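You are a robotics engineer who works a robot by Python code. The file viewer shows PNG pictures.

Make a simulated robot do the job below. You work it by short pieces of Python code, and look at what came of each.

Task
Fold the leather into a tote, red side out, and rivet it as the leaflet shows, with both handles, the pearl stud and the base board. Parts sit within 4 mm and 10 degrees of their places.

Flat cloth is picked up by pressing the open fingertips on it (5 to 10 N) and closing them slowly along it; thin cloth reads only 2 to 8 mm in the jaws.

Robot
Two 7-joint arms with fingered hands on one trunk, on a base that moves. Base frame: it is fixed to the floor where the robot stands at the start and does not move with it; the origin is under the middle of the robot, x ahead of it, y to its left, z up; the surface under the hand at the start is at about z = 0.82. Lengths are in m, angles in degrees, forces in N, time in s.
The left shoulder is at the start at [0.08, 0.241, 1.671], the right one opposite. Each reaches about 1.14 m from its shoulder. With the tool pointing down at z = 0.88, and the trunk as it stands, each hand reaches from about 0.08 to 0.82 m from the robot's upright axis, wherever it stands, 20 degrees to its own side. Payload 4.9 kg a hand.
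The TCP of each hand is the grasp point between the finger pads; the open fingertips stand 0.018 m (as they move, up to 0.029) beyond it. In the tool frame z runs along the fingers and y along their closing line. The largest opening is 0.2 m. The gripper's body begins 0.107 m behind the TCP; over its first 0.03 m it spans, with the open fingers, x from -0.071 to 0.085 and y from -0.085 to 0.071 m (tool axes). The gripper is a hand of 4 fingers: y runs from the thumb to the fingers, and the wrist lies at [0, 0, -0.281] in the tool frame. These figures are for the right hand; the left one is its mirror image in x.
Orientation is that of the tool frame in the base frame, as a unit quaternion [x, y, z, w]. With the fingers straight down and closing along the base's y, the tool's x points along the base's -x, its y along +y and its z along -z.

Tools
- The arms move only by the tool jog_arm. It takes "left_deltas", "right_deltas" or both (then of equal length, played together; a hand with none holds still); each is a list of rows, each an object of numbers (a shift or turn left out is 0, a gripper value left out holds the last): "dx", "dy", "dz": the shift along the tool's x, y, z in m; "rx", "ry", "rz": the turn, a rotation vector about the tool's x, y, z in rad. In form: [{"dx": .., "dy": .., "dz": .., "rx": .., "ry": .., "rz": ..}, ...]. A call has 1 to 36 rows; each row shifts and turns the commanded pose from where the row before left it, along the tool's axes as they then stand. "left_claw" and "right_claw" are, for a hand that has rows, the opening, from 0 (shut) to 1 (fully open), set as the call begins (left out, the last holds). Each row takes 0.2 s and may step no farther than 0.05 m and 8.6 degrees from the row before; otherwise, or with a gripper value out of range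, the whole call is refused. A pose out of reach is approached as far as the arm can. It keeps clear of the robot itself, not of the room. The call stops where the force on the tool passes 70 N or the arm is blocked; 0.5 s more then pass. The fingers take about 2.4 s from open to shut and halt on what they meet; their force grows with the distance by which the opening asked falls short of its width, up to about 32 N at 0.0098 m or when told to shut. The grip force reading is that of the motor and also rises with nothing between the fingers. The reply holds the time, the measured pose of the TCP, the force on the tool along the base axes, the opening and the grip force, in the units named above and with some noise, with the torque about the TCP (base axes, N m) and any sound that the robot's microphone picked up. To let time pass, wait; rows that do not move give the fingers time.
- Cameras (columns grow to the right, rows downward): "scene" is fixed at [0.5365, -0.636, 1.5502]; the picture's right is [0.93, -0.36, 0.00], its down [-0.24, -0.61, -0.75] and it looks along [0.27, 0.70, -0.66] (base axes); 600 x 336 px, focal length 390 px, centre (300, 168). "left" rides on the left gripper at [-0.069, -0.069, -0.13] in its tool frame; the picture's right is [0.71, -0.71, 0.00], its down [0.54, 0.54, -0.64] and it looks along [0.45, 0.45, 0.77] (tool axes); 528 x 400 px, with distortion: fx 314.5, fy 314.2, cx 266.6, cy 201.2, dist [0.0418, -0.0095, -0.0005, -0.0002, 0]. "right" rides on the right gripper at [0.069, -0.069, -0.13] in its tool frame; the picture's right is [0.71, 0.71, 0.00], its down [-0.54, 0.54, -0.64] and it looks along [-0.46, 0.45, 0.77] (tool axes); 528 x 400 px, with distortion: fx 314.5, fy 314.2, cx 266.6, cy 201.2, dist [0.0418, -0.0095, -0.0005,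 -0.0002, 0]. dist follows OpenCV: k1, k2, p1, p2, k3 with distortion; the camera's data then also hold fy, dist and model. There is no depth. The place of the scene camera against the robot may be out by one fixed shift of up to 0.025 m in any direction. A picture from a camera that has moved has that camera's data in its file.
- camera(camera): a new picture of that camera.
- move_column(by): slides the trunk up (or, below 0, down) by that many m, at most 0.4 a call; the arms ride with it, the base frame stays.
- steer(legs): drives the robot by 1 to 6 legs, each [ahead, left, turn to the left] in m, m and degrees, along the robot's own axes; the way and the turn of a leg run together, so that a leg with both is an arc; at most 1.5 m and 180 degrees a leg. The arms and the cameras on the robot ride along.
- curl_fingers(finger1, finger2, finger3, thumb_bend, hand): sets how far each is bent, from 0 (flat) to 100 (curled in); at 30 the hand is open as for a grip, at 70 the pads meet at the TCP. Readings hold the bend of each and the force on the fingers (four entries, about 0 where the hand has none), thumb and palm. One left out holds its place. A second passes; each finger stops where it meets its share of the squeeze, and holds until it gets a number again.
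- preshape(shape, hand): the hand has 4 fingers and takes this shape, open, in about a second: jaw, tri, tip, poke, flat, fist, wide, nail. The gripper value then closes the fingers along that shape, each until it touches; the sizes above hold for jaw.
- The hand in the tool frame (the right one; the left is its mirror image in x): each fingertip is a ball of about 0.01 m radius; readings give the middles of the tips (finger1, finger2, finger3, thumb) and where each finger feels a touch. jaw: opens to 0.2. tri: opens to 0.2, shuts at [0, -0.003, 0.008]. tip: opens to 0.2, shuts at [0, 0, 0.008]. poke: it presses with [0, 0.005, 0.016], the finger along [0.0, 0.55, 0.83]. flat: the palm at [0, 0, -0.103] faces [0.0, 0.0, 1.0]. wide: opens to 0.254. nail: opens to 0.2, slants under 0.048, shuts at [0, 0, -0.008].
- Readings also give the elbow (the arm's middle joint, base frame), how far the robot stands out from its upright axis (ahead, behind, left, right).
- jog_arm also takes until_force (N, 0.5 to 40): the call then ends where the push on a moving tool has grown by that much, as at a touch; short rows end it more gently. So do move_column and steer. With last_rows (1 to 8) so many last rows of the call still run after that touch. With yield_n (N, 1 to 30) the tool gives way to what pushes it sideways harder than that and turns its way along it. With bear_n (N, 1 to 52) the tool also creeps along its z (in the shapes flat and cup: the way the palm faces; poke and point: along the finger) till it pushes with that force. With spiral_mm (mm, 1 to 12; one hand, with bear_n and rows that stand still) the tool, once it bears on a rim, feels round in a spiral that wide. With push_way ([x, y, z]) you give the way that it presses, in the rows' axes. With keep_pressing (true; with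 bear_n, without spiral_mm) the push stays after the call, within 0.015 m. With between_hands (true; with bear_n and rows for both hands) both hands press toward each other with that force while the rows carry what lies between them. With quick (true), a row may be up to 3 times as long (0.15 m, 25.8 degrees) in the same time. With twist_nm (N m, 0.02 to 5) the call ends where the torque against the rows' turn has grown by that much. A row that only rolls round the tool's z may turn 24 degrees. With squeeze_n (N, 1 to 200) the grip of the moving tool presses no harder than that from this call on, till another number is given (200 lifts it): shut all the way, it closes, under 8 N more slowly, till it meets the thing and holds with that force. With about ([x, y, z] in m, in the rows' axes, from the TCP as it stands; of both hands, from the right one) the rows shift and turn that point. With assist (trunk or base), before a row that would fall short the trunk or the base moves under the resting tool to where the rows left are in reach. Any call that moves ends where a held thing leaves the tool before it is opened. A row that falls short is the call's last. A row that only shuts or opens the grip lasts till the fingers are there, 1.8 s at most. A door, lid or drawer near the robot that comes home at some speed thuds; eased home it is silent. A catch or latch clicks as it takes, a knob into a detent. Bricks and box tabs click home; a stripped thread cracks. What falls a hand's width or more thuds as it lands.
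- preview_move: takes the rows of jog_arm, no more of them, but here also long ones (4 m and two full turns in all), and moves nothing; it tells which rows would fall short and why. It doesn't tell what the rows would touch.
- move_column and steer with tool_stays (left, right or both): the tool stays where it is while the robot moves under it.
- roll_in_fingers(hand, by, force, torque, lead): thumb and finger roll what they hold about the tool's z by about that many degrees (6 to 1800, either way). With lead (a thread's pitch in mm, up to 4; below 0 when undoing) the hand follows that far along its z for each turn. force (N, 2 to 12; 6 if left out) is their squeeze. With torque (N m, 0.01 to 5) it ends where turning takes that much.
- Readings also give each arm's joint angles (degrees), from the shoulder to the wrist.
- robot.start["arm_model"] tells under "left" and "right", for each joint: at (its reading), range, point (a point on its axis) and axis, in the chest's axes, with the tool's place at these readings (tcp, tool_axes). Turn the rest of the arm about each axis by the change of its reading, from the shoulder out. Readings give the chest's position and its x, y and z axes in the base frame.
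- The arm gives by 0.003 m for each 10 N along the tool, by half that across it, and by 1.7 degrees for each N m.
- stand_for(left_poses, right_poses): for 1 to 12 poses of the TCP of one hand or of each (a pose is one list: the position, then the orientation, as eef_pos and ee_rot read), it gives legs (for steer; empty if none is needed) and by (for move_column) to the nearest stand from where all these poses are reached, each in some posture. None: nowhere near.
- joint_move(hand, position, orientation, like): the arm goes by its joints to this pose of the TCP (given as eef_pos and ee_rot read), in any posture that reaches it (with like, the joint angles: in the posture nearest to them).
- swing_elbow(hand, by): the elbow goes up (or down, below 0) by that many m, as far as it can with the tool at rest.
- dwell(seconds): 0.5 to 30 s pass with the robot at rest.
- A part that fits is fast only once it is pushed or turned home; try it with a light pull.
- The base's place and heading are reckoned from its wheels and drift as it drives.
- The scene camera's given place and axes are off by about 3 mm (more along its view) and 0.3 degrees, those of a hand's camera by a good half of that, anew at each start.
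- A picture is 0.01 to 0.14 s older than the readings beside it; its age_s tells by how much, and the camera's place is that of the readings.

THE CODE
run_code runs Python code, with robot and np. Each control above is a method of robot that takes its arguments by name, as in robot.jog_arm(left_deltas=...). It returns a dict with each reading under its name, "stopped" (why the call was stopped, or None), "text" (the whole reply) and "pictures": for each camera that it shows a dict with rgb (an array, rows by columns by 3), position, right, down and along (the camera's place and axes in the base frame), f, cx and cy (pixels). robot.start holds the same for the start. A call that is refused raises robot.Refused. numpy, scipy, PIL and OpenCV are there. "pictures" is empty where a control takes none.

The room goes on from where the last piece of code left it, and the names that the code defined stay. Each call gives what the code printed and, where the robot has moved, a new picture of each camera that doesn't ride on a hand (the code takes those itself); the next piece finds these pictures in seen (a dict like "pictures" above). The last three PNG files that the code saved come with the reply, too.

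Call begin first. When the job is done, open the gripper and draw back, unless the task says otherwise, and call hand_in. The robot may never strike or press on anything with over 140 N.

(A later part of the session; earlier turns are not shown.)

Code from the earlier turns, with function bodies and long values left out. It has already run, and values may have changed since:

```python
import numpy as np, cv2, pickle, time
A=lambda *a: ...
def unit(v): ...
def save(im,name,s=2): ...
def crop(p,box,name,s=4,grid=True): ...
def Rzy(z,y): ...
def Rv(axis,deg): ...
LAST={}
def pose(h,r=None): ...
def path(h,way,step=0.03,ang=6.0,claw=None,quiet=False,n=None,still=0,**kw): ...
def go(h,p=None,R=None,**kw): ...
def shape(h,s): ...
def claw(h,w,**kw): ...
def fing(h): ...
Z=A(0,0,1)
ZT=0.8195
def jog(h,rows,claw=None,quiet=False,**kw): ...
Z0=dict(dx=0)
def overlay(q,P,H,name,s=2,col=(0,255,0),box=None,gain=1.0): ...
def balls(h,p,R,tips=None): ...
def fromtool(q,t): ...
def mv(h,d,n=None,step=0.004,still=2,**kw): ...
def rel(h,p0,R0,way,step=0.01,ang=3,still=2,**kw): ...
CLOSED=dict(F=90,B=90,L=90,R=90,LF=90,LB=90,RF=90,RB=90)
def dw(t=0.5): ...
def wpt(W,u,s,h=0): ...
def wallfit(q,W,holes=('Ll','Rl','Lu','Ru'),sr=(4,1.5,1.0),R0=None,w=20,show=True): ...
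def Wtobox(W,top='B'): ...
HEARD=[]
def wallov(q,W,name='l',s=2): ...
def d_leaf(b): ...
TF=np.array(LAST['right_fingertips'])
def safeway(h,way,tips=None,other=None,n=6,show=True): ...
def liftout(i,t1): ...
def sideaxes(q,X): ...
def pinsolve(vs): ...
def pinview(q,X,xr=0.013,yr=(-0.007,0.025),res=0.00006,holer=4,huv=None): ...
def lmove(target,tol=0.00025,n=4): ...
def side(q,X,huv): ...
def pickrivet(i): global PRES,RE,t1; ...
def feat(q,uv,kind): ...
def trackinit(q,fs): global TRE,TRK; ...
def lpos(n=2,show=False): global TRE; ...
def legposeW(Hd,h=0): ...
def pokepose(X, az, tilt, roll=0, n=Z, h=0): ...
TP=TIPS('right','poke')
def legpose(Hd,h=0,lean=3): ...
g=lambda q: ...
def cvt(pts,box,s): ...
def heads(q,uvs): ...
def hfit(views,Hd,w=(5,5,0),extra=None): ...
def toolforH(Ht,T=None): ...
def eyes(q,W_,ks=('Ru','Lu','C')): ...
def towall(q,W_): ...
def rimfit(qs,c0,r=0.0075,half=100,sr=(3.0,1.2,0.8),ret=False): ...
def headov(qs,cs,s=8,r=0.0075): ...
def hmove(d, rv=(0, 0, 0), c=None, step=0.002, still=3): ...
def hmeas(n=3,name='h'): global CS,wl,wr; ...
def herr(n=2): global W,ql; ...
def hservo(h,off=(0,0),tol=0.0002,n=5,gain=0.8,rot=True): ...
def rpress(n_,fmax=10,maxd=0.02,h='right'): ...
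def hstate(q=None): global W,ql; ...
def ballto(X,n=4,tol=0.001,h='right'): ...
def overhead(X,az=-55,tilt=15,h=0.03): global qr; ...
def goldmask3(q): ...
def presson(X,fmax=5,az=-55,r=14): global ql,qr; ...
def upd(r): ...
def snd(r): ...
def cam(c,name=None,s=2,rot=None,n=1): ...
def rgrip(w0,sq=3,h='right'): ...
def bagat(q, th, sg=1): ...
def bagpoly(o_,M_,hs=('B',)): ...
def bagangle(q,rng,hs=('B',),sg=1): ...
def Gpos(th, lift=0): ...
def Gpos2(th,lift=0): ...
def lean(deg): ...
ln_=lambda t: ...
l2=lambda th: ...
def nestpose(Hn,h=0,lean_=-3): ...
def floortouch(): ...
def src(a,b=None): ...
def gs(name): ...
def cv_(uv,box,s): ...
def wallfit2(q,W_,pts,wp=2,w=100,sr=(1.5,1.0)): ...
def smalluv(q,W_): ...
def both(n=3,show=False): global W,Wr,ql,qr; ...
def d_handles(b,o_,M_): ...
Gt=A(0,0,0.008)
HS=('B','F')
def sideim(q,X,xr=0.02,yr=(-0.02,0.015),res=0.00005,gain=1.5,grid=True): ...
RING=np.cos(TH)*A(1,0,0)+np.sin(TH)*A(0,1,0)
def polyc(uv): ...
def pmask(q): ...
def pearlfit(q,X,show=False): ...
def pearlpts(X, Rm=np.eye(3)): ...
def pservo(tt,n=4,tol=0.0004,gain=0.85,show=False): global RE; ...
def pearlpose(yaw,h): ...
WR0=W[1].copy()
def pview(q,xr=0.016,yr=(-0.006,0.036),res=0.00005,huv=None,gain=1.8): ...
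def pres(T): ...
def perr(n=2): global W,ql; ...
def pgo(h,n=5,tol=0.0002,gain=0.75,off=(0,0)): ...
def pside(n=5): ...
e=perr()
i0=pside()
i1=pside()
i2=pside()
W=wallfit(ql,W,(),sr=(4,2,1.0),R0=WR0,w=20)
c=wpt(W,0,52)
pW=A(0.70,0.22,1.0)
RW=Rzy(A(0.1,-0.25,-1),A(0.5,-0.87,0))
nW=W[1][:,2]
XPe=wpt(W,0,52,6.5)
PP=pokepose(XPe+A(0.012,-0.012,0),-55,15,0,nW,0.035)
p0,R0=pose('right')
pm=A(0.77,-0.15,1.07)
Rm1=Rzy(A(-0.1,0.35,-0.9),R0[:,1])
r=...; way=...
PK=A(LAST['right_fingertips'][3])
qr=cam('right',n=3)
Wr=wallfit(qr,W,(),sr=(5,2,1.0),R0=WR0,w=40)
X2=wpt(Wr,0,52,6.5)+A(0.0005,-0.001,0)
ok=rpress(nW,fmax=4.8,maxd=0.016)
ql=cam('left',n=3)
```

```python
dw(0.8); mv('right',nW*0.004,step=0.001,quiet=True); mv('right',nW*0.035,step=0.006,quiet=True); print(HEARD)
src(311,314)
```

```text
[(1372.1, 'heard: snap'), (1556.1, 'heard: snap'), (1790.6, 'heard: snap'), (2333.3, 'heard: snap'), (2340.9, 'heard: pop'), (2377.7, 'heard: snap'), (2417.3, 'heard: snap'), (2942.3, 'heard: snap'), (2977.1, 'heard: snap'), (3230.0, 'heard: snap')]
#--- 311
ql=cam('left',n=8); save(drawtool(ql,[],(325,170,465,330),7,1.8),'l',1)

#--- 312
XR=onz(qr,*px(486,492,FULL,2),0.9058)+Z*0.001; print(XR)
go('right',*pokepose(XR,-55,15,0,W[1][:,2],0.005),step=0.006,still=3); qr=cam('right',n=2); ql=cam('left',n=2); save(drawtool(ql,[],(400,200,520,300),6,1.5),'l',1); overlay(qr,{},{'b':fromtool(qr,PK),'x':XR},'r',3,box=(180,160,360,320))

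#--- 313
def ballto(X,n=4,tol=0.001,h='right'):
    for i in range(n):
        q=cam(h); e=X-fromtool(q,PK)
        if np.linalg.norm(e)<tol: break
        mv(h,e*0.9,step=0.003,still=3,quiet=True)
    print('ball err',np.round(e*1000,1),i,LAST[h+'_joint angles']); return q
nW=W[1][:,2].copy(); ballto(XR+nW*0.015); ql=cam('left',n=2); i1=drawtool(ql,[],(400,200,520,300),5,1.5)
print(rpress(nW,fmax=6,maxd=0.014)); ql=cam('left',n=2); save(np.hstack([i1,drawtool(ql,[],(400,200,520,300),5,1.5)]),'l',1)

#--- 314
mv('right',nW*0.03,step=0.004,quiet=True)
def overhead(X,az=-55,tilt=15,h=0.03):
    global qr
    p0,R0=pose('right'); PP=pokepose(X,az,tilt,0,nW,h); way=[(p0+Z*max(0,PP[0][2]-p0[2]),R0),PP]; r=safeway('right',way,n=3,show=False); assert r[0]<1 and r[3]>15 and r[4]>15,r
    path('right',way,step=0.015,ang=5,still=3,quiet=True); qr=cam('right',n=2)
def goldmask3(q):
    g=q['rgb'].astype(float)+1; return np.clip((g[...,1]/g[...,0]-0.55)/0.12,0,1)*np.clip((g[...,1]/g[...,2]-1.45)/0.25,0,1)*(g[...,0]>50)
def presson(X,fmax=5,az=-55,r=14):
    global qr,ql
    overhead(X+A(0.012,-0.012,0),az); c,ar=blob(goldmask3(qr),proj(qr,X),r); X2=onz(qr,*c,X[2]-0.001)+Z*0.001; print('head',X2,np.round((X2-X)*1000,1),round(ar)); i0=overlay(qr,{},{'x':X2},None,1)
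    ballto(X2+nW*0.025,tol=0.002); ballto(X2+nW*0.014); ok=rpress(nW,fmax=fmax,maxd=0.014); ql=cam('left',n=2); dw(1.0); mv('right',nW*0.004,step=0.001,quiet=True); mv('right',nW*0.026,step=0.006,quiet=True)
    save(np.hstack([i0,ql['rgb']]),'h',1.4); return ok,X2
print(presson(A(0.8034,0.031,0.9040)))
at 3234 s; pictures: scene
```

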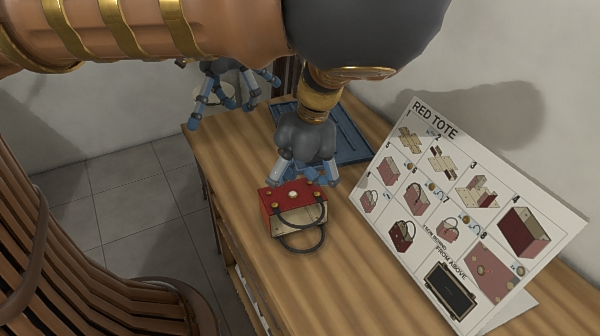

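```python
def rpress(n_,fmax=10,maxd=0.02,h='right'):
    dw(0.6); k0=len(HEARD); d=0; f=0; fs=[]
    while d<maxd:
        s_=0.001 if f<0.4 else (0.0005 if f<1.5 else 0.0003); mv(h,-n_*s_,n=1,still=3,quiet=True); d+=s_; f=LAST[h+'_finger forces'][4]
        if f>0.4: fs.append(f)
        if f>fmax or any('pop' in x[1] for x in HEARD[k0:]): break
    print(round(d*1000,1),fs); return HEARD[k0:]
import shutil
nW=Z.copy(); k0=len(HEARD)
print(presson(wpt(Wr,51,28,5.5),fmax=4.2)); shutil.copy('h.png','h2.png')
print(presson(wpt(Wr,-51,28,5.5),fmax=4.2)); print(HEARD[k0:])
```

```text
head [ 0.7026 -0.0061  0.9038] [ 0.7 -1.3  0. ] 242
ball err [-1.  -1.   0.9] 2 [35.6, 98.9, -125.1, 120.2, 93.4, -44.7, 130.6]
ball err [ 0.2  0.4 -0.2] 3 [35.1, 99.2, -125.8, 119.9, 93.6, -43.9, 130.4]
3.1 [1.6, 2.0, 2.1, 2.9, 3.1, 3.9, 3.9, 4.9]
([], array([ 0.7026, -0.0061,  0.9038]))
head [ 0.8033 -0.006   0.9037] [-0.7  0.7  0. ] 253
ball err [-1.1 -0.  -0.6] 2 [33.9, 96.1, -120.9, 105.0, 103.7, -50.7, 115.9]
ball err [ 0.3 -0.4  0.4] 1 [33.5, 95.1, -121.5, 104.5, 102.7, -50.2, 116.1]
4.1 [0.8, 0.6, 1.2, 1.7, 1.6, 4.4]
([], array([ 0.8033, -0.006 ,  0.9037]))
[]
at 3272 s; pictures: scene, h2.png, h.png
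```

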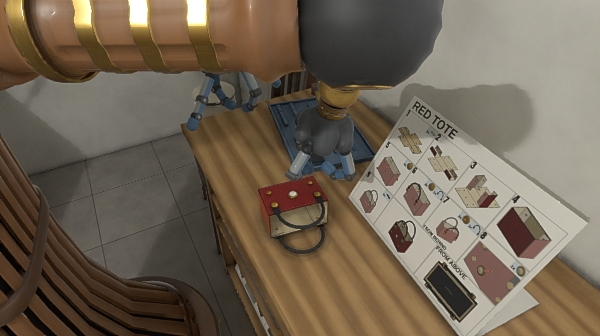

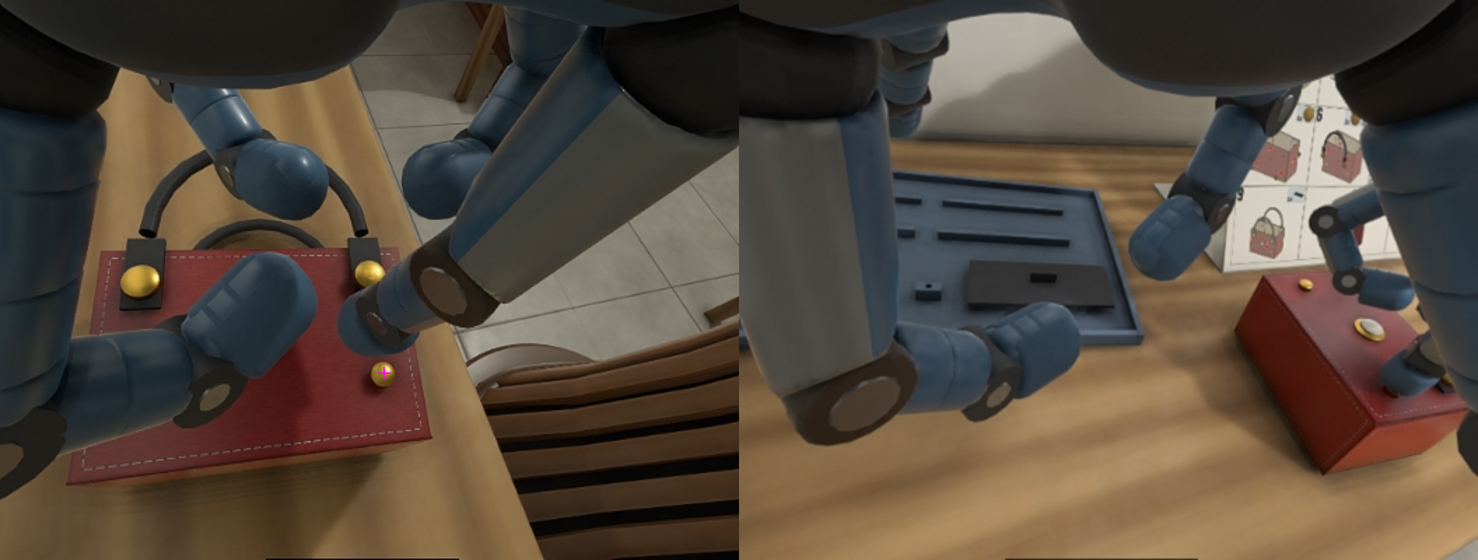

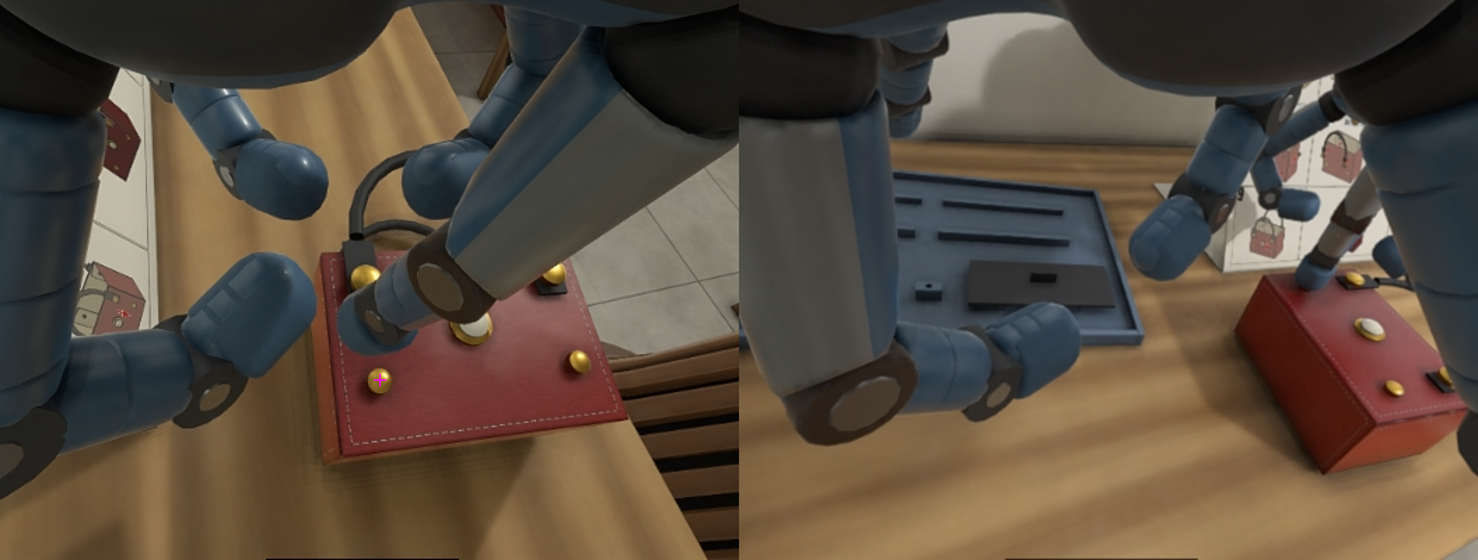

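```python
k0=len(HEARD)
print(presson(wpt(Wr,-51,76,8.5),fmax=4.2)); shutil.copy('h.png','h2.png')
print(presson(wpt(Wr,51,76,8.5),fmax=4.2)); print(HEARD[k0:])
```

```text
head [ 0.8036 -0.0541  0.9099] [0.5 0.3 0. ] 381
ball err [ 0.1 -0.2 -1. ] 2 [39.0, 98.3, -121.2, 106.9, 105.8, -50.9, 111.1]
ball err [-0.8 -0.1 -1. ] 3 [38.6, 97.1, -121.8, 106.1, 104.7, -50.6, 111.1]
4.9 [0.7, 1.1, 2.1, 1.6, 0.8, 2.4, 2.6, 3.0, 2.3, 2.3, 3.6, 5.0]
([], array([ 0.8036, -0.0541,  0.9099]))
head [ 0.7015 -0.0522  0.91  ] [0.4 0.2 0. ] 494
ball err [-0.2  1.5 -0.4] 2 [41.5, 100.7, -125.6, 122.5, 93.3, -44.4, 126.3]
ball err [0.3 1.1 0.6] 3 [41.2, 99.6, -126.3, 122.2, 91.8, -44.2, 127.0]
3.5 [0.8, 0.9, 1.4, 4.3]
([], array([ 0.7015, -0.0522,  0.91  ]))
[]
at 3322 s; pictures: scene, h2.png, h.png
```

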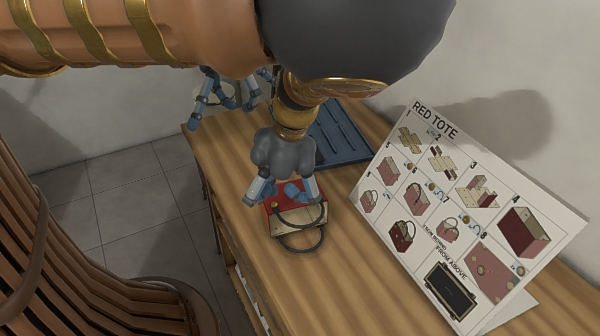

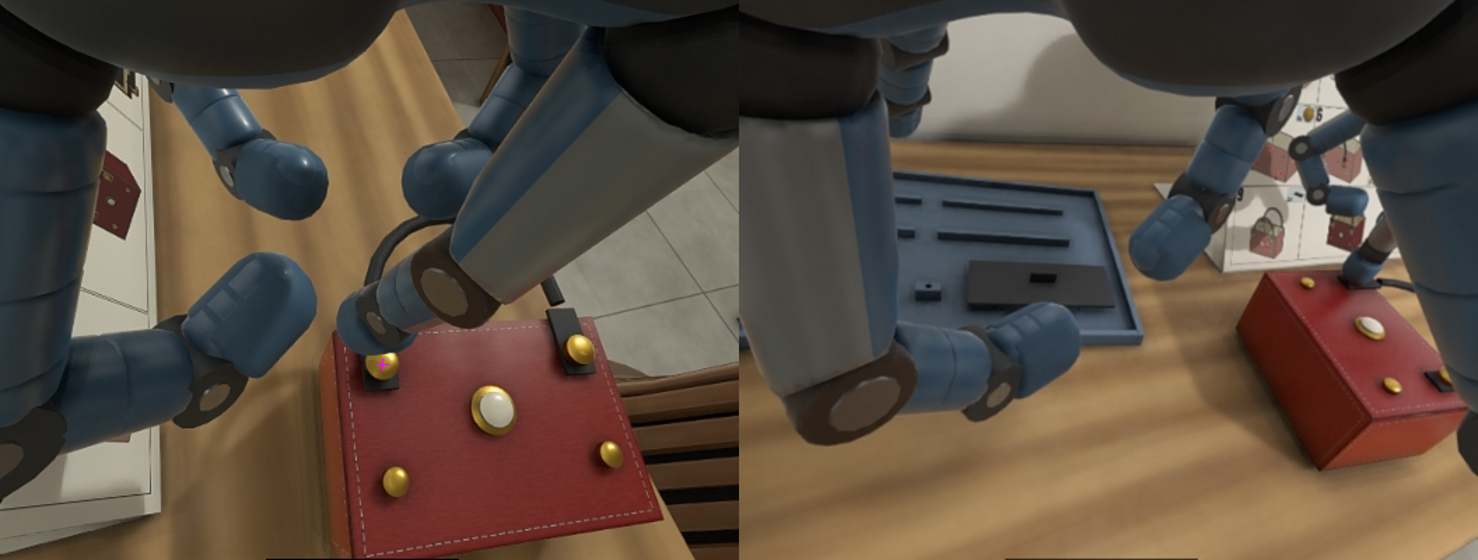

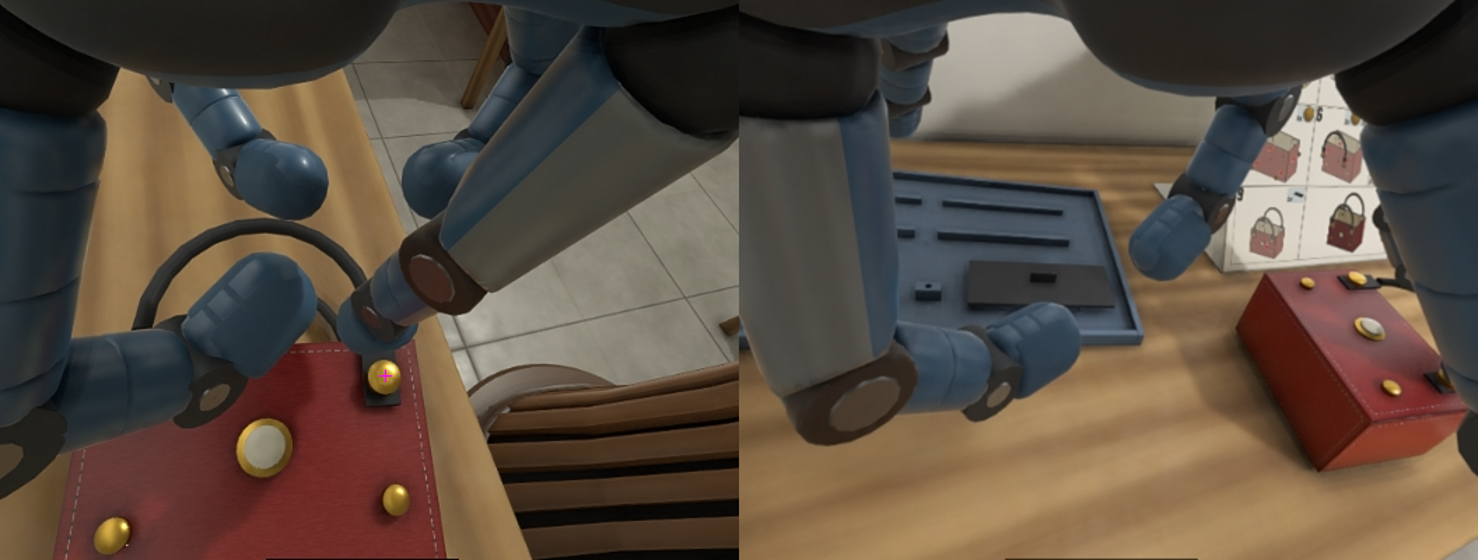

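```python
gs('balls'); gs('TIPS'); gs('d_poly'); gs('d_hands'); gs('BAGP')
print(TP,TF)
```

```text
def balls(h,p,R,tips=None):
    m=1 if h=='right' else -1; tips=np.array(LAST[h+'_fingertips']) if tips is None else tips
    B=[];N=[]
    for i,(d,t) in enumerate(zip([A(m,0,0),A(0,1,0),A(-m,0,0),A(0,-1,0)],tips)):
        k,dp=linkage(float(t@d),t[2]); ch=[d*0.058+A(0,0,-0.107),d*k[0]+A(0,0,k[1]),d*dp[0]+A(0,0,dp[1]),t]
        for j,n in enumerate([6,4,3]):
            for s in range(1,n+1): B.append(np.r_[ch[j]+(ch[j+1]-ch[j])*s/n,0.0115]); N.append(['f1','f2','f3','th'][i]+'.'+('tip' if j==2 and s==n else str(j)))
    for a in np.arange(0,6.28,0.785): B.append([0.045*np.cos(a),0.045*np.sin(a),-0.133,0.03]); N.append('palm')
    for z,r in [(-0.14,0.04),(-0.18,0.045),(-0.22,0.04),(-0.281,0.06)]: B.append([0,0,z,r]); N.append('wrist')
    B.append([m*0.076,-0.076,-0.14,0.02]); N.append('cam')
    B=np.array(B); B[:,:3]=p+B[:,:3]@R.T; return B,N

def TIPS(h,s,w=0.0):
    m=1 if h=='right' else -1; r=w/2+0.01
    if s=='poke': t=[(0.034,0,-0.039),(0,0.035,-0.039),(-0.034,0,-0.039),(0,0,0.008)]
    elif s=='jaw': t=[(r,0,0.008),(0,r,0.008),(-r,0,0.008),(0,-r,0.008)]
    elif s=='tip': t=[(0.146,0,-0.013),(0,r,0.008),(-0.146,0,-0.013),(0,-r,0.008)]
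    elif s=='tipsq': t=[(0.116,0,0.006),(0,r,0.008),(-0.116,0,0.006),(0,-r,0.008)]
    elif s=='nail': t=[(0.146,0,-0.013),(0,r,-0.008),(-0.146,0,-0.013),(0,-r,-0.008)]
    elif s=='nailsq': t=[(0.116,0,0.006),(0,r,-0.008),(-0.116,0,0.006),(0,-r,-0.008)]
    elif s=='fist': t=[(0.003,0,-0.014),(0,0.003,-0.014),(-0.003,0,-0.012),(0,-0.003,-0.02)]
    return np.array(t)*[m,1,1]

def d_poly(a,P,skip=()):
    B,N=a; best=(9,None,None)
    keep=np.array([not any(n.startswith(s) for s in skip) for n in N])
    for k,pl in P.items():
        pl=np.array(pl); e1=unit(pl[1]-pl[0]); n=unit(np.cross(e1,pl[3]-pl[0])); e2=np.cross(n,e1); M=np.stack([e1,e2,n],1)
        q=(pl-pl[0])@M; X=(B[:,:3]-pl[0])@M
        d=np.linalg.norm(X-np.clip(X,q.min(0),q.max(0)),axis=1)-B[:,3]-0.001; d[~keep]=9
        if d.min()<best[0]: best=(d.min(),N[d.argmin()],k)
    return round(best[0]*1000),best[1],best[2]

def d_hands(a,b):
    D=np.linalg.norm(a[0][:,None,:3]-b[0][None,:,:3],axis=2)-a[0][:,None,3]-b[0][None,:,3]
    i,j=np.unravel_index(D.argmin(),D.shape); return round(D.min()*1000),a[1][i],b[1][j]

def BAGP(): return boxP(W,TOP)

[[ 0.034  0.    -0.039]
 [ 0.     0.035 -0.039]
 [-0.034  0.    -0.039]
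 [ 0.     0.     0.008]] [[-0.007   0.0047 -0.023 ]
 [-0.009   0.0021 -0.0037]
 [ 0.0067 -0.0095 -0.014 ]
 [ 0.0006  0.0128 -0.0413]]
at 3322 s; pictures: none, as the robot has not moved
```

```python
go('left',A(0.66,0.35,1.02),Rzy(A(0.1,-0.3,-1),A(0.2,-0.98,0)),step=0.02)
mv('right',Z*0.07,step=0.02,quiet=True); jog('right',[Z0],squeeze_n=200,quiet=True); shape('right','tip'); claw('right',0.85)
o,M=Wtobox(Wr,'B'); G=o+M[:,2]*0.079; Rg=Rzy(-Z,-M[:,0]*[1,1,0]); print(G,M)
way=[(G+Z*0.14,Rg),(G+Z*0.075,Rg)]; r=safeway('right',way); assert r[0]<1 and min(r[2:])>8
path('right',way,step=0.02,ang=6,still=3); print(LAST['right_joint angles']); qr=cam('right',n=3); Wr=wallfit(qr,Wr,(),sr=(5,2,1.0),R0=WR0,w=20); wallov(qr,Wr,'r')
o,M=Wtobox(Wr,'B'); G=o+M[:,2]*0.079+M[:,1]*0.001; Rg=Rzy(-Z,-M[:,0]*[1,1,0]); print(d_handles(balls('right',G+Z*0.008,Rg),o,M),d_leaf(balls('right',G+Z*0.008,Rg)))
```

```text
left t 3324.3 p [0.6596 0.352  1.0182] z [ 0.096 -0.284 -0.954] y [ 0.181 -0.937  0.298] F [-0.2, -0.3, -0.5] w 0.0344 gf 0.1 stop: None
[ 0.7519 -0.0595  0.8648] [[-0.9998  0.0018 -0.0189]
 [ 0.019   0.0674 -0.9975]
 [ 0.0005  0.9977  0.0674]]
ik,table,bag,leaf,hands [  0. 100.  25. 112. 212.] [  33.  102. -126.  119.   83.  -53.   85.]
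right t 3331.8 p [ 0.7546 -0.0613  0.9383] z [-0.001  0.001 -1.   ] y [ 1.    -0.02  -0.001] F [1.0, -0.3, -0.2] w 0.1686 gf 0.1 stop: None
[34.0, 101.8, -125.4, 119.6, 82.7, -53.4, 85.1]
wall [  3.7 147.5  75.7] n [0.013 0.067 0.998] segs 31 holes [] med 0.05 p90 0.1
(31, 'f3.1') 78
at 3332 s; pictures: scene, r.png
```

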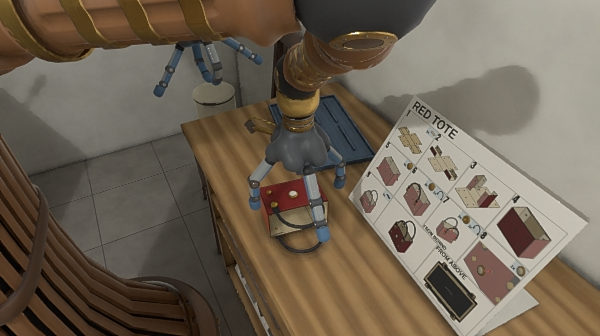

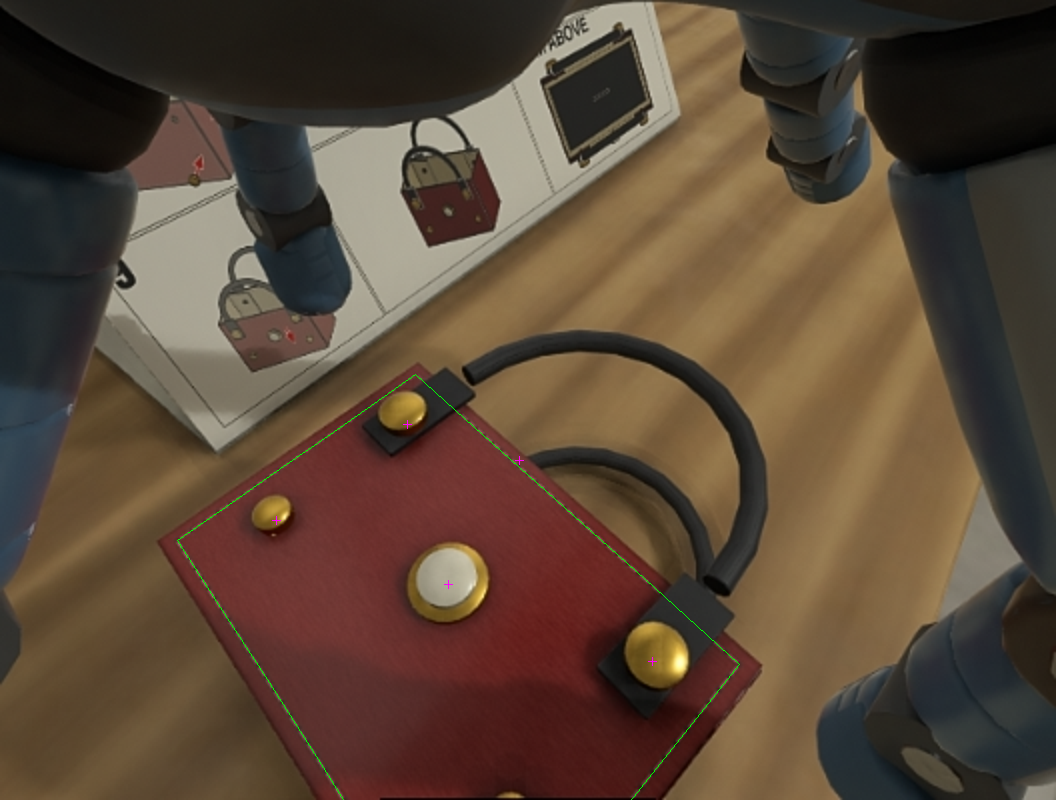

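```python
go('right',G+Z*0.008,Rg,step=0.008,ang=2,still=3,until_force=4); qr=cam('right',n=2); Wr=wallfit(qr,Wr,(),sr=(4,2,1.0),R0=WR0,w=40); o,M=Wtobox(Wr,'B'); G=o+M[:,2]*0.079+M[:,1]*0.001
e=G-fromtool(qr,A(0,0,0.008)); print(e*1000); assert np.linalg.norm(e)<0.008; mv('right',e,step=0.002,quiet=True)
rgrip(0.755)
qr=cam('right',n=2); Wr=wallfit(qr,Wr,(),sr=(4,2,1.0),R0=WR0,w=40); o,M=Wtobox(Wr,'B')
G0=fromtool(qr,Gt); GB=(G0-o)@M; print('grip in bag (u,v,s)',GB*1000); assert abs(GB[1])<0.005 and 0.074<GB[2]<0.084
uA=unit(M[:,0]*[1,1,0]); yA=np.cross(Z,uA)
EE=o-M[:,1]*0.037+M[:,0]*GB[0]; EE[2]=ZT+0.0005; print(yA,EE,G0,Gpos(8))
R0=pose('right')[1]; p0=G0-R0@Gt
rel('right',p0,R0,[(Gpos(t)-R0@Gt,R0) for t in (10,15,20,25,30,35)],step=0.003); fing('right')
qr=cam('right',n=2); th=bagangle(qr,(-10,60),HS,-1); print(th); overlay(qr,*bagpoly(*bagat(qr,th[0],-1),HS),'r',2)
```

```text
right t 3335.2 p [ 0.7503 -0.0566  0.8726] z [ 0.     0.003 -1.   ] y [ 0.999 -0.054 -0.   ] F [-0.7, -0.1, -0.2] w 0.1686 gf 0.1 stop: None
wall [  3.5 147.   77.4] n [0.008 0.068 0.998] segs 34 holes [] med 0.03 p90 0.07
[ 0.9447 -2.2971  1.2841]
right tip w 0.1356 gf 3.5 bend [15.0, 44.0, 11.0, 42.0] tips [[0.1322, -0.0005, -0.0023], [0.0002, 0.0767, 0.0085], [-0.1363, 0.0, -0.0048], [-0.0003, -0.0814, 0.0079]] ff [0.1, 2.6, 0.0, 0.0, 2.8, 0.0]
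wall [  4.4 144.1  77. ] n [0.01  0.068 0.998] segs 32 holes [] med 0.03 p90 0.08
grip in bag (u,v,s) [-2.2229  0.8729 79.5929]
[-0.0617 -0.9981  0.    ] [0.7542 0.0172 0.82  ] [ 0.7497 -0.0595  0.8659] [ 0.7496 -0.0562  0.8686]
right t 3344.8 p [ 0.7502 -0.0264  0.906 ] z [ 0.     0.003 -1.   ] y [ 0.999 -0.054 -0.   ] F [-0.5, -0.1, -1.0] w 0.1355 gf 3.1 stop: None
right tip w 0.1355 gf 3.1 bend [15.0, 44.0, 11.0, 43.0] tips [[0.1322, -0.0005, -0.0023], [0.0002, 0.0767, 0.0085], [-0.1363, 0.0, -0.0048], [-0.0003, -0.0814, 0.0079]] ff [0.0, 2.9, 0.1, 0.0, 2.9, 0.0]
(38.5, 30)
at 3345 s; pictures: scene, r.png
```

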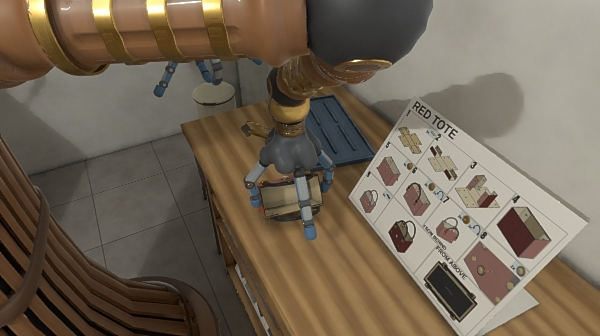

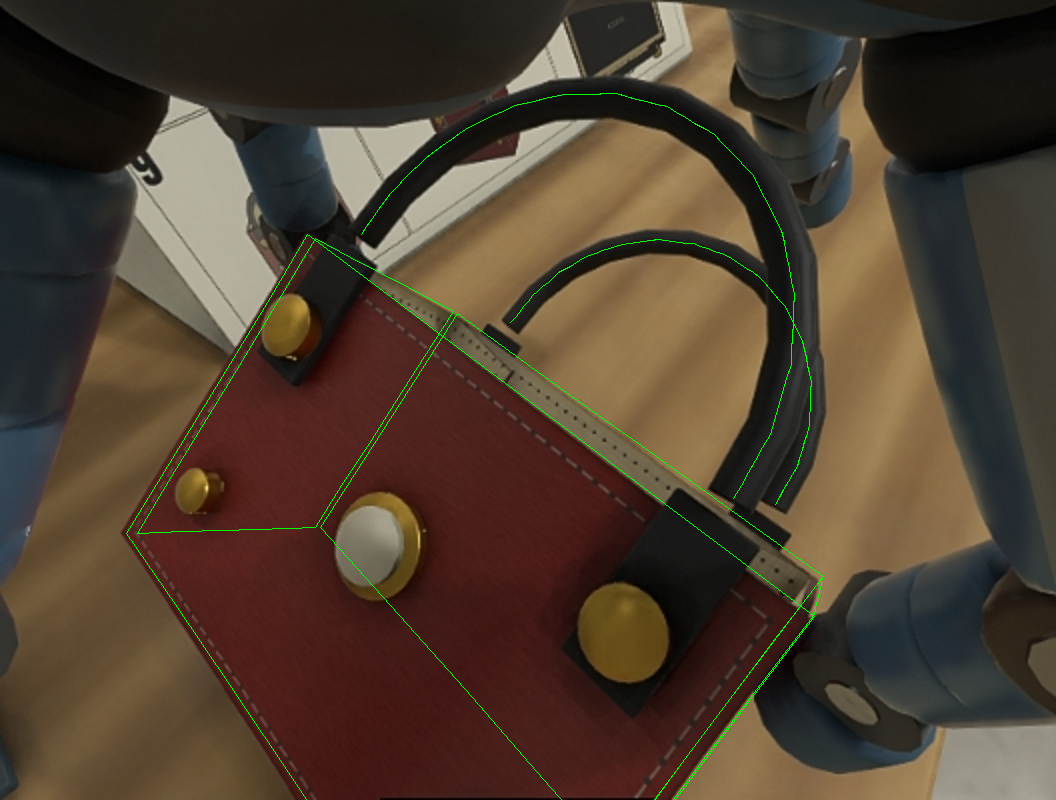

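```python
rel('right',Gpos(35)-R0@Gt,R0,[(Gpos(t)-R0@Gt,R0) for t in range(40,66,5)],step=0.003); qr=cam('right',n=2); th=bagangle(qr,(30,100),HS,-1); print(th); i1=overlay(qr,*bagpoly(*bagat(qr,th[0],-1),HS),None,1.4)
if th[0]>52:
    rel('right',Gpos(65)-R0@Gt,R0,[(Gpos(t)-R0@Gt,R0) for t in range(70,91,5)],step=0.003); qr=cam('right',n=2); th=bagangle(qr,(50,110),HS,-1); print(th)
save(np.hstack([i1,overlay(qr,*bagpoly(*bagat(qr,th[0],-1),HS),None,1.4)]),'r',1); fing('right'); ql=cam('left','l',2,n=2); print(HEARD[-1:])
```

```text
right t 3349.0 p [0.7518 0.0185 0.915 ] z [ 0.     0.003 -1.   ] y [ 0.999 -0.054 -0.   ] F [0.5, 0.9, -0.9] w 0.1358 gf 3.1 stop: None
(54.0, 30)
right t 3352.7 p [0.7553 0.0578 0.9098] z [-0.001  0.004 -1.   ] y [ 0.999 -0.054 -0.002] F [-1.1, 0.8, 3.1] w 0.1358 gf 2.4 stop: None
(83.0, 25)
right tip w 0.1358 gf 2.4 bend [15.0, 44.0, 11.0, 42.0] tips [[0.1322, -0.0005, -0.0023], [-0.0002, 0.0755, 0.008], [-0.1363, 0.0, -0.0048], [-0.0003, -0.0814, 0.0079]] ff [0.1, 2.7, 0.1, 0.0, 3.3, 0.0]
[(3230.0, 'heard: snap')]
at 3353 s; pictures: scene, r.png, l.png
```

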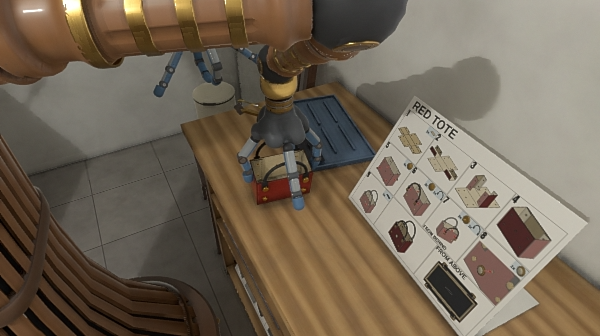

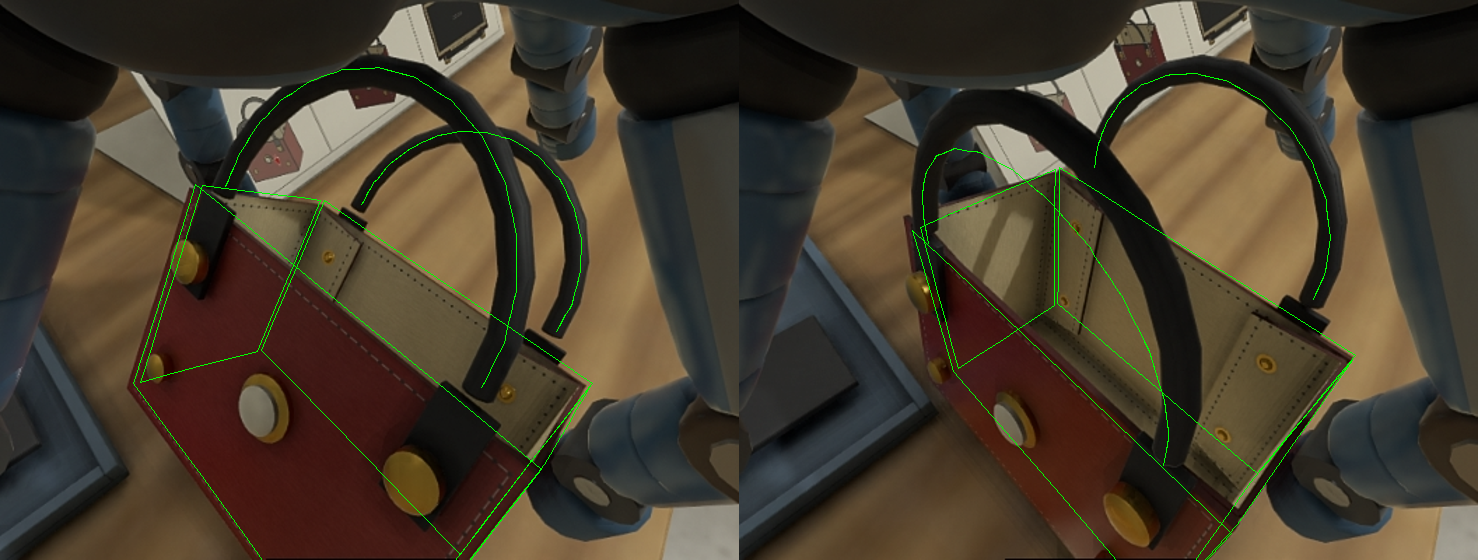

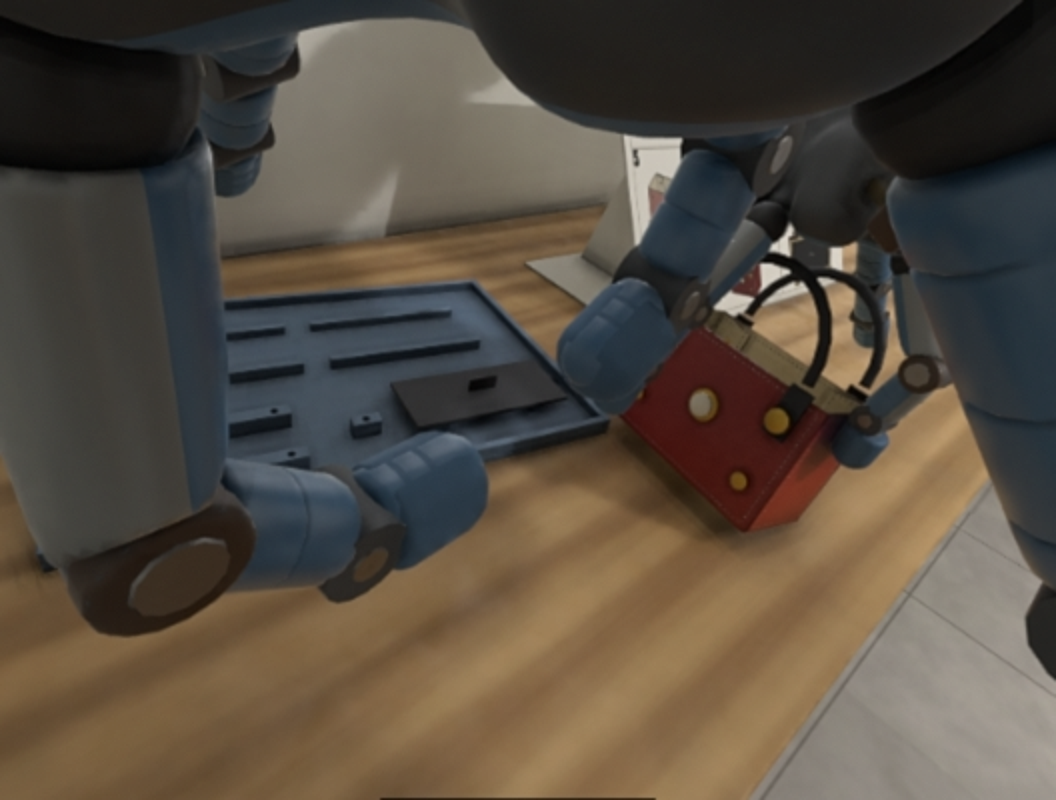

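```python
mv('right',Z*0.016,step=0.003); dw(1.0); qr=cam('right',n=3); th=bagangle(qr,(50,110),HS,-1); print(th); fing('right')
save(np.hstack([overlay(qr,*bagpoly(*bagat(qr,t,-1),HS),None,1.4) for t in (th[0],th[0]-5)]),'r',1); ql=cam('left',n=2); crop(ql,(300,100,528,300),'l',4,False)
```

```text
right t 3354.4 p [0.7557 0.0565 0.9243] z [ 0.     0.003 -1.   ] y [ 0.999 -0.054 -0.   ] F [-0.3, 0.6, -1.3] w 0.1369 gf 2.9 stop: None
(80.0, 30)
right tip w 0.1369 gf 2.9 bend [15.0, 43.0, 11.0, 42.0] tips [[0.1322, -0.0005, -0.0023], [-0.0002, 0.076, 0.0081], [-0.1363, 0.0, -0.0048], [-0.0003, -0.0814, 0.0079]] ff [0.0, 2.9, 0.0, 0.0, 3.0, 0.0]
at 3356 s; pictures: scene, r.png, l.png
```

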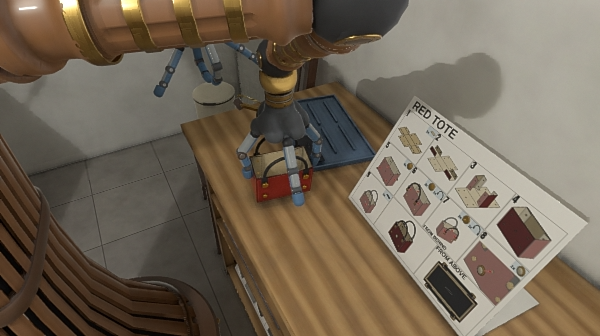

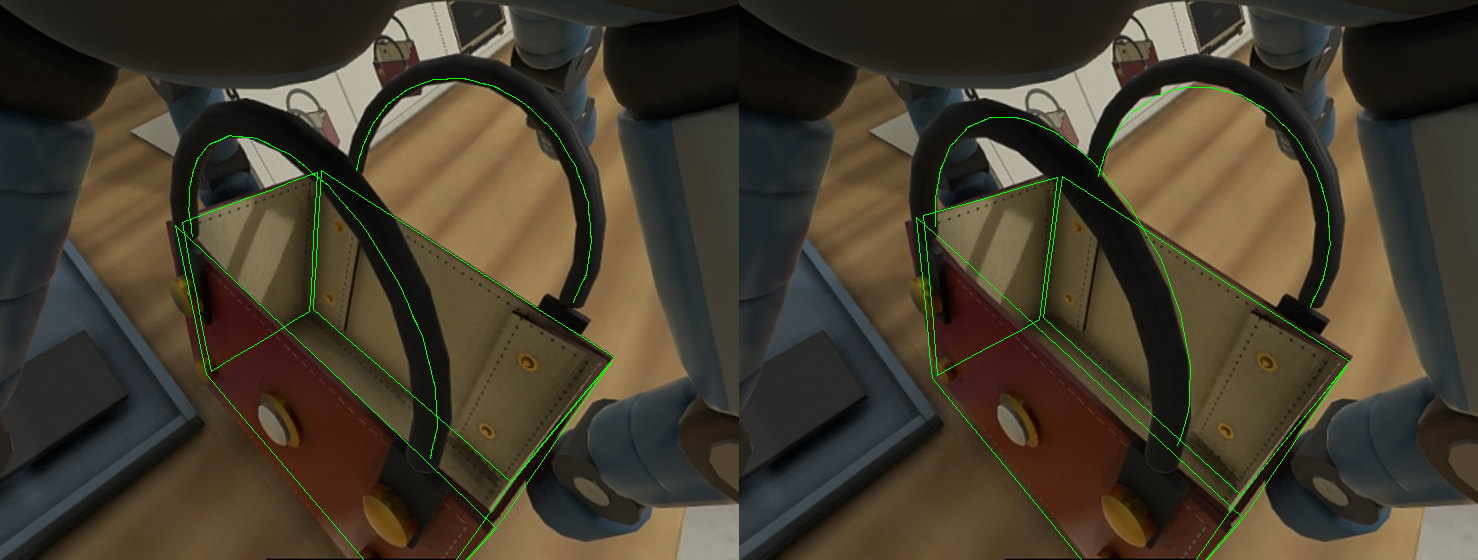

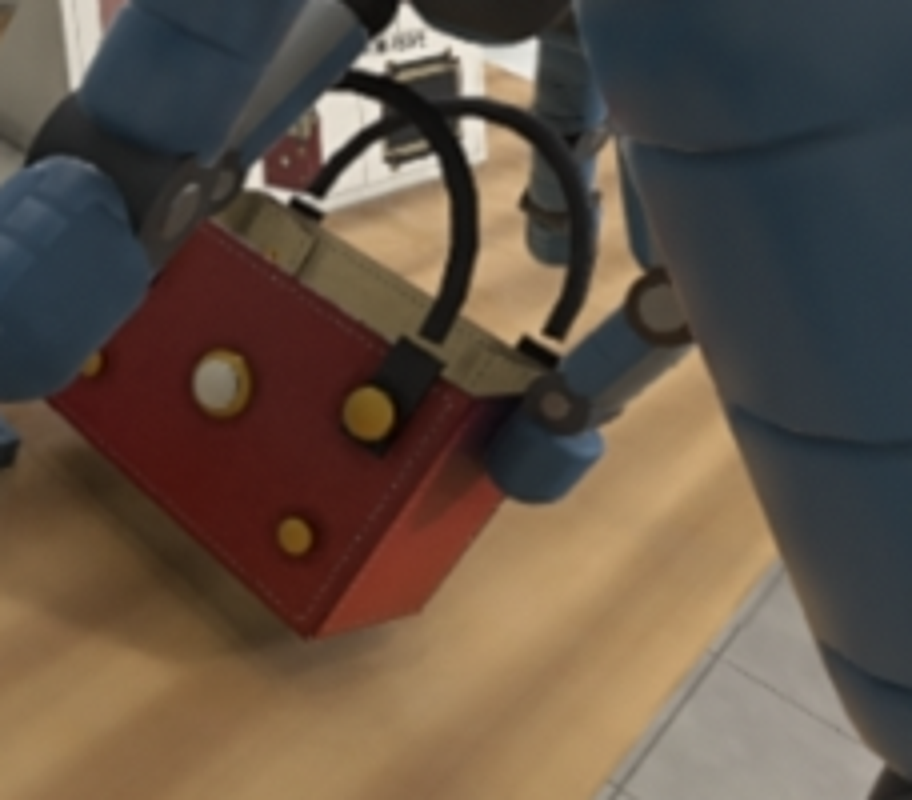

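```python
G0=fromtool(qr,Gt); uX=unit(np.cross(Z,-yA)); GE=A(0.757,0.0,G0[2])
way=[(G0-lean(11)@Gt,lean(11)),(GE-lean(11)@Gt,lean(11))]; r=safeway('right',way,n=2); assert r[0]<1 and r[1]>15 and r[3]>20
rel('right',G0-R0@Gt,R0,way,step=0.005,ang=2); dw(0.6); qr=cam('right',n=2); th=bagangle(qr,(60,110),HS,-1); print(th,fromtool(qr,Gt))
z=fromtool(qr,Gt)[2]; mv('right',-Z*(z-(ZT+GB[2]+0.006)),step=0.002,quiet=True); dw(1.0); Fa=A(LAST['right_ft_force'])
for i in range(10):
    mv('right',-Z*0.001,n=1,still=4,quiet=True); F=A(LAST.get('right_mean force',LAST['right_ft_force']))-Fa; print(i,np.round(F,1))
    if F[2]>2.0: break
qr=cam('right',n=2); th=bagangle(qr,(60,110),HS,-1); print(th,fromtool(qr,Gt)); overlay(qr,*bagpoly(*bagat(qr,th[0],-1),HS),'r',2); ql=cam('left',n=2); crop(ql,(300,100,528,300),'l',4,False)
```

```text
ik,table,bag,leaf,hands [  0.  68.   6. 110. 104.] [  19.  100. -126.  112.   87.  -64.   93.]
right t 3359.8 p [0.7557 0.0016 0.9225] z [-0.012 -0.195 -0.981] y [ 0.998 -0.056 -0.002] F [0.2, 0.5, -1.2] w 0.1368 gf 3.0 stop: None
(90.0, 29) [ 0.7559 -0.001   0.9157]
0 [ 0.1 -0.4 -0.1]
1 [ 0.  -0.4 -0.1]
2 [ 0.2 -0.8 -0. ]
3 [-0.1 -0.3 -0.2]
4 [-0.  -0.4 -0.3]
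5 [ 0.3 -0.4 -0.3]
6 [-0.2 -0.6 -0.1]
7 [ 0.1 -0.6 -0.3]
8 [ 0.6 -0.8  0.4]
9 [ 0.5 -1.1  1.7]
(98.0, 26) [0.756  0.0004 0.8966]
at 3374 s; pictures: scene, r.png, l.png
```

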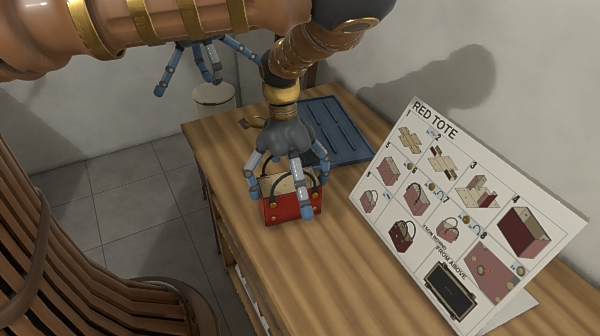

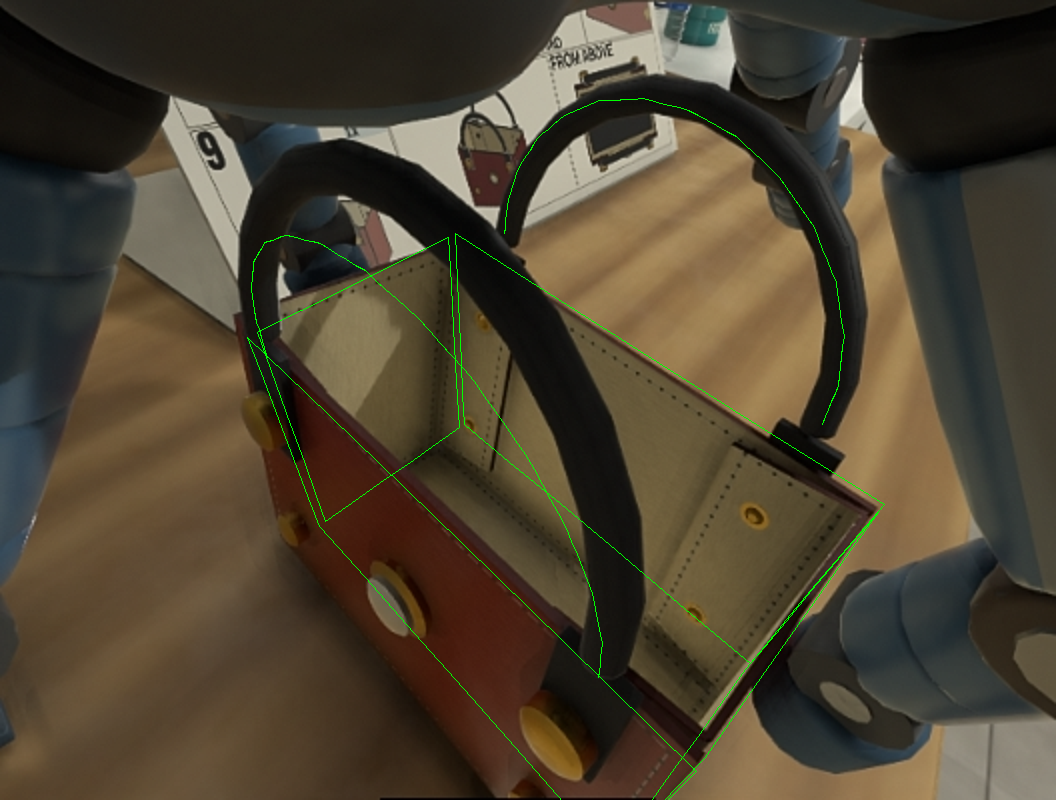

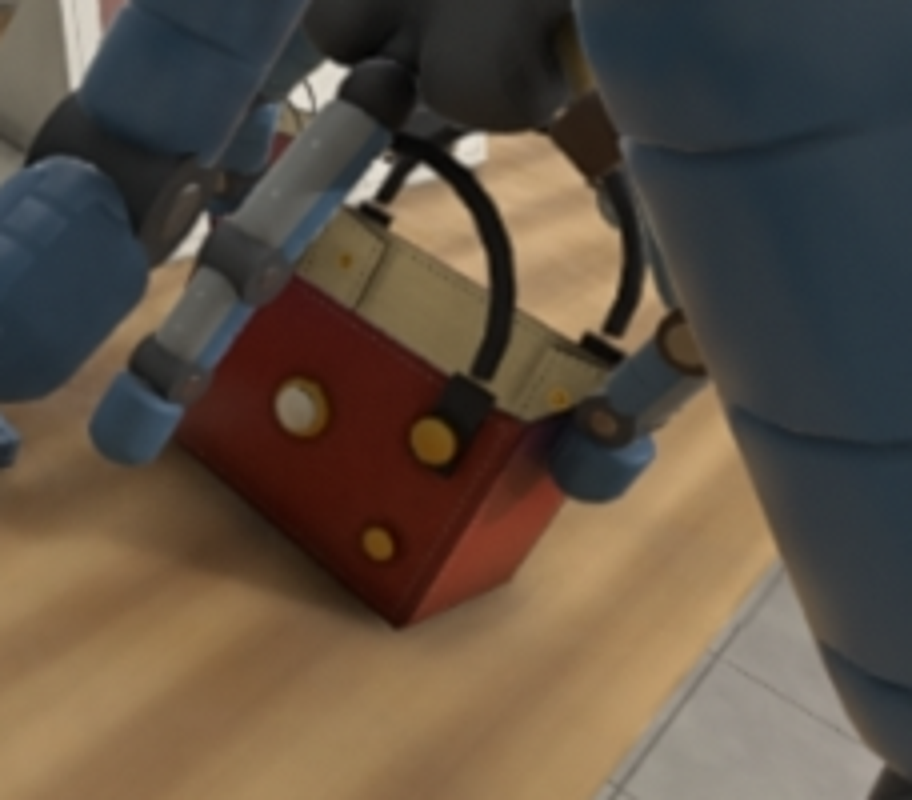

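```python
mv('right',Z*0.0007,n=1,quiet=True); qr=cam('right',n=2); oU,MU=bagat(qr,90,-1); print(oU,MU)
jog('right',[Z0]*6,claw=0.84,squeeze_n=200,quiet=True); fing('right'); q1=cam('right',n=2)
mv('right',Z*0.02,step=0.005,quiet=True); go('right',A(0.757,0.0,1.02),Rg,step=0.012,ang=2,still=3); qr=cam('right',n=5); overlay(qr,*bagpoly(oU,MU,HS),'r',2); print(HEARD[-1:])
gs('boxmodel'); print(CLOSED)
```

```text
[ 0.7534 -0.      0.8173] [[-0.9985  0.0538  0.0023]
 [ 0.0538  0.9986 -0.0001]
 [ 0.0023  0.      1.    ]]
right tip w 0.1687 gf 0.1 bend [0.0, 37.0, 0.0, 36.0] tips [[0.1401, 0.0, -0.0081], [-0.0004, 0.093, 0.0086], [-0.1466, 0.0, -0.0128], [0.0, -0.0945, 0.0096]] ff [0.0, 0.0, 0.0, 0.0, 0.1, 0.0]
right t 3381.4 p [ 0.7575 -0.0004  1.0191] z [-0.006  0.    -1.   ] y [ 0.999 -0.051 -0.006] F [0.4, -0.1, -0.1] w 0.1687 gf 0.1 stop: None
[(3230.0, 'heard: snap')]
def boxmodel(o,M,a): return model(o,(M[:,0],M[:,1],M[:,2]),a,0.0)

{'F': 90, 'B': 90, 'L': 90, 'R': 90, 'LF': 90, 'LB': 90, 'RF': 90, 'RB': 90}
at 3381 s; pictures: scene, r.png
```

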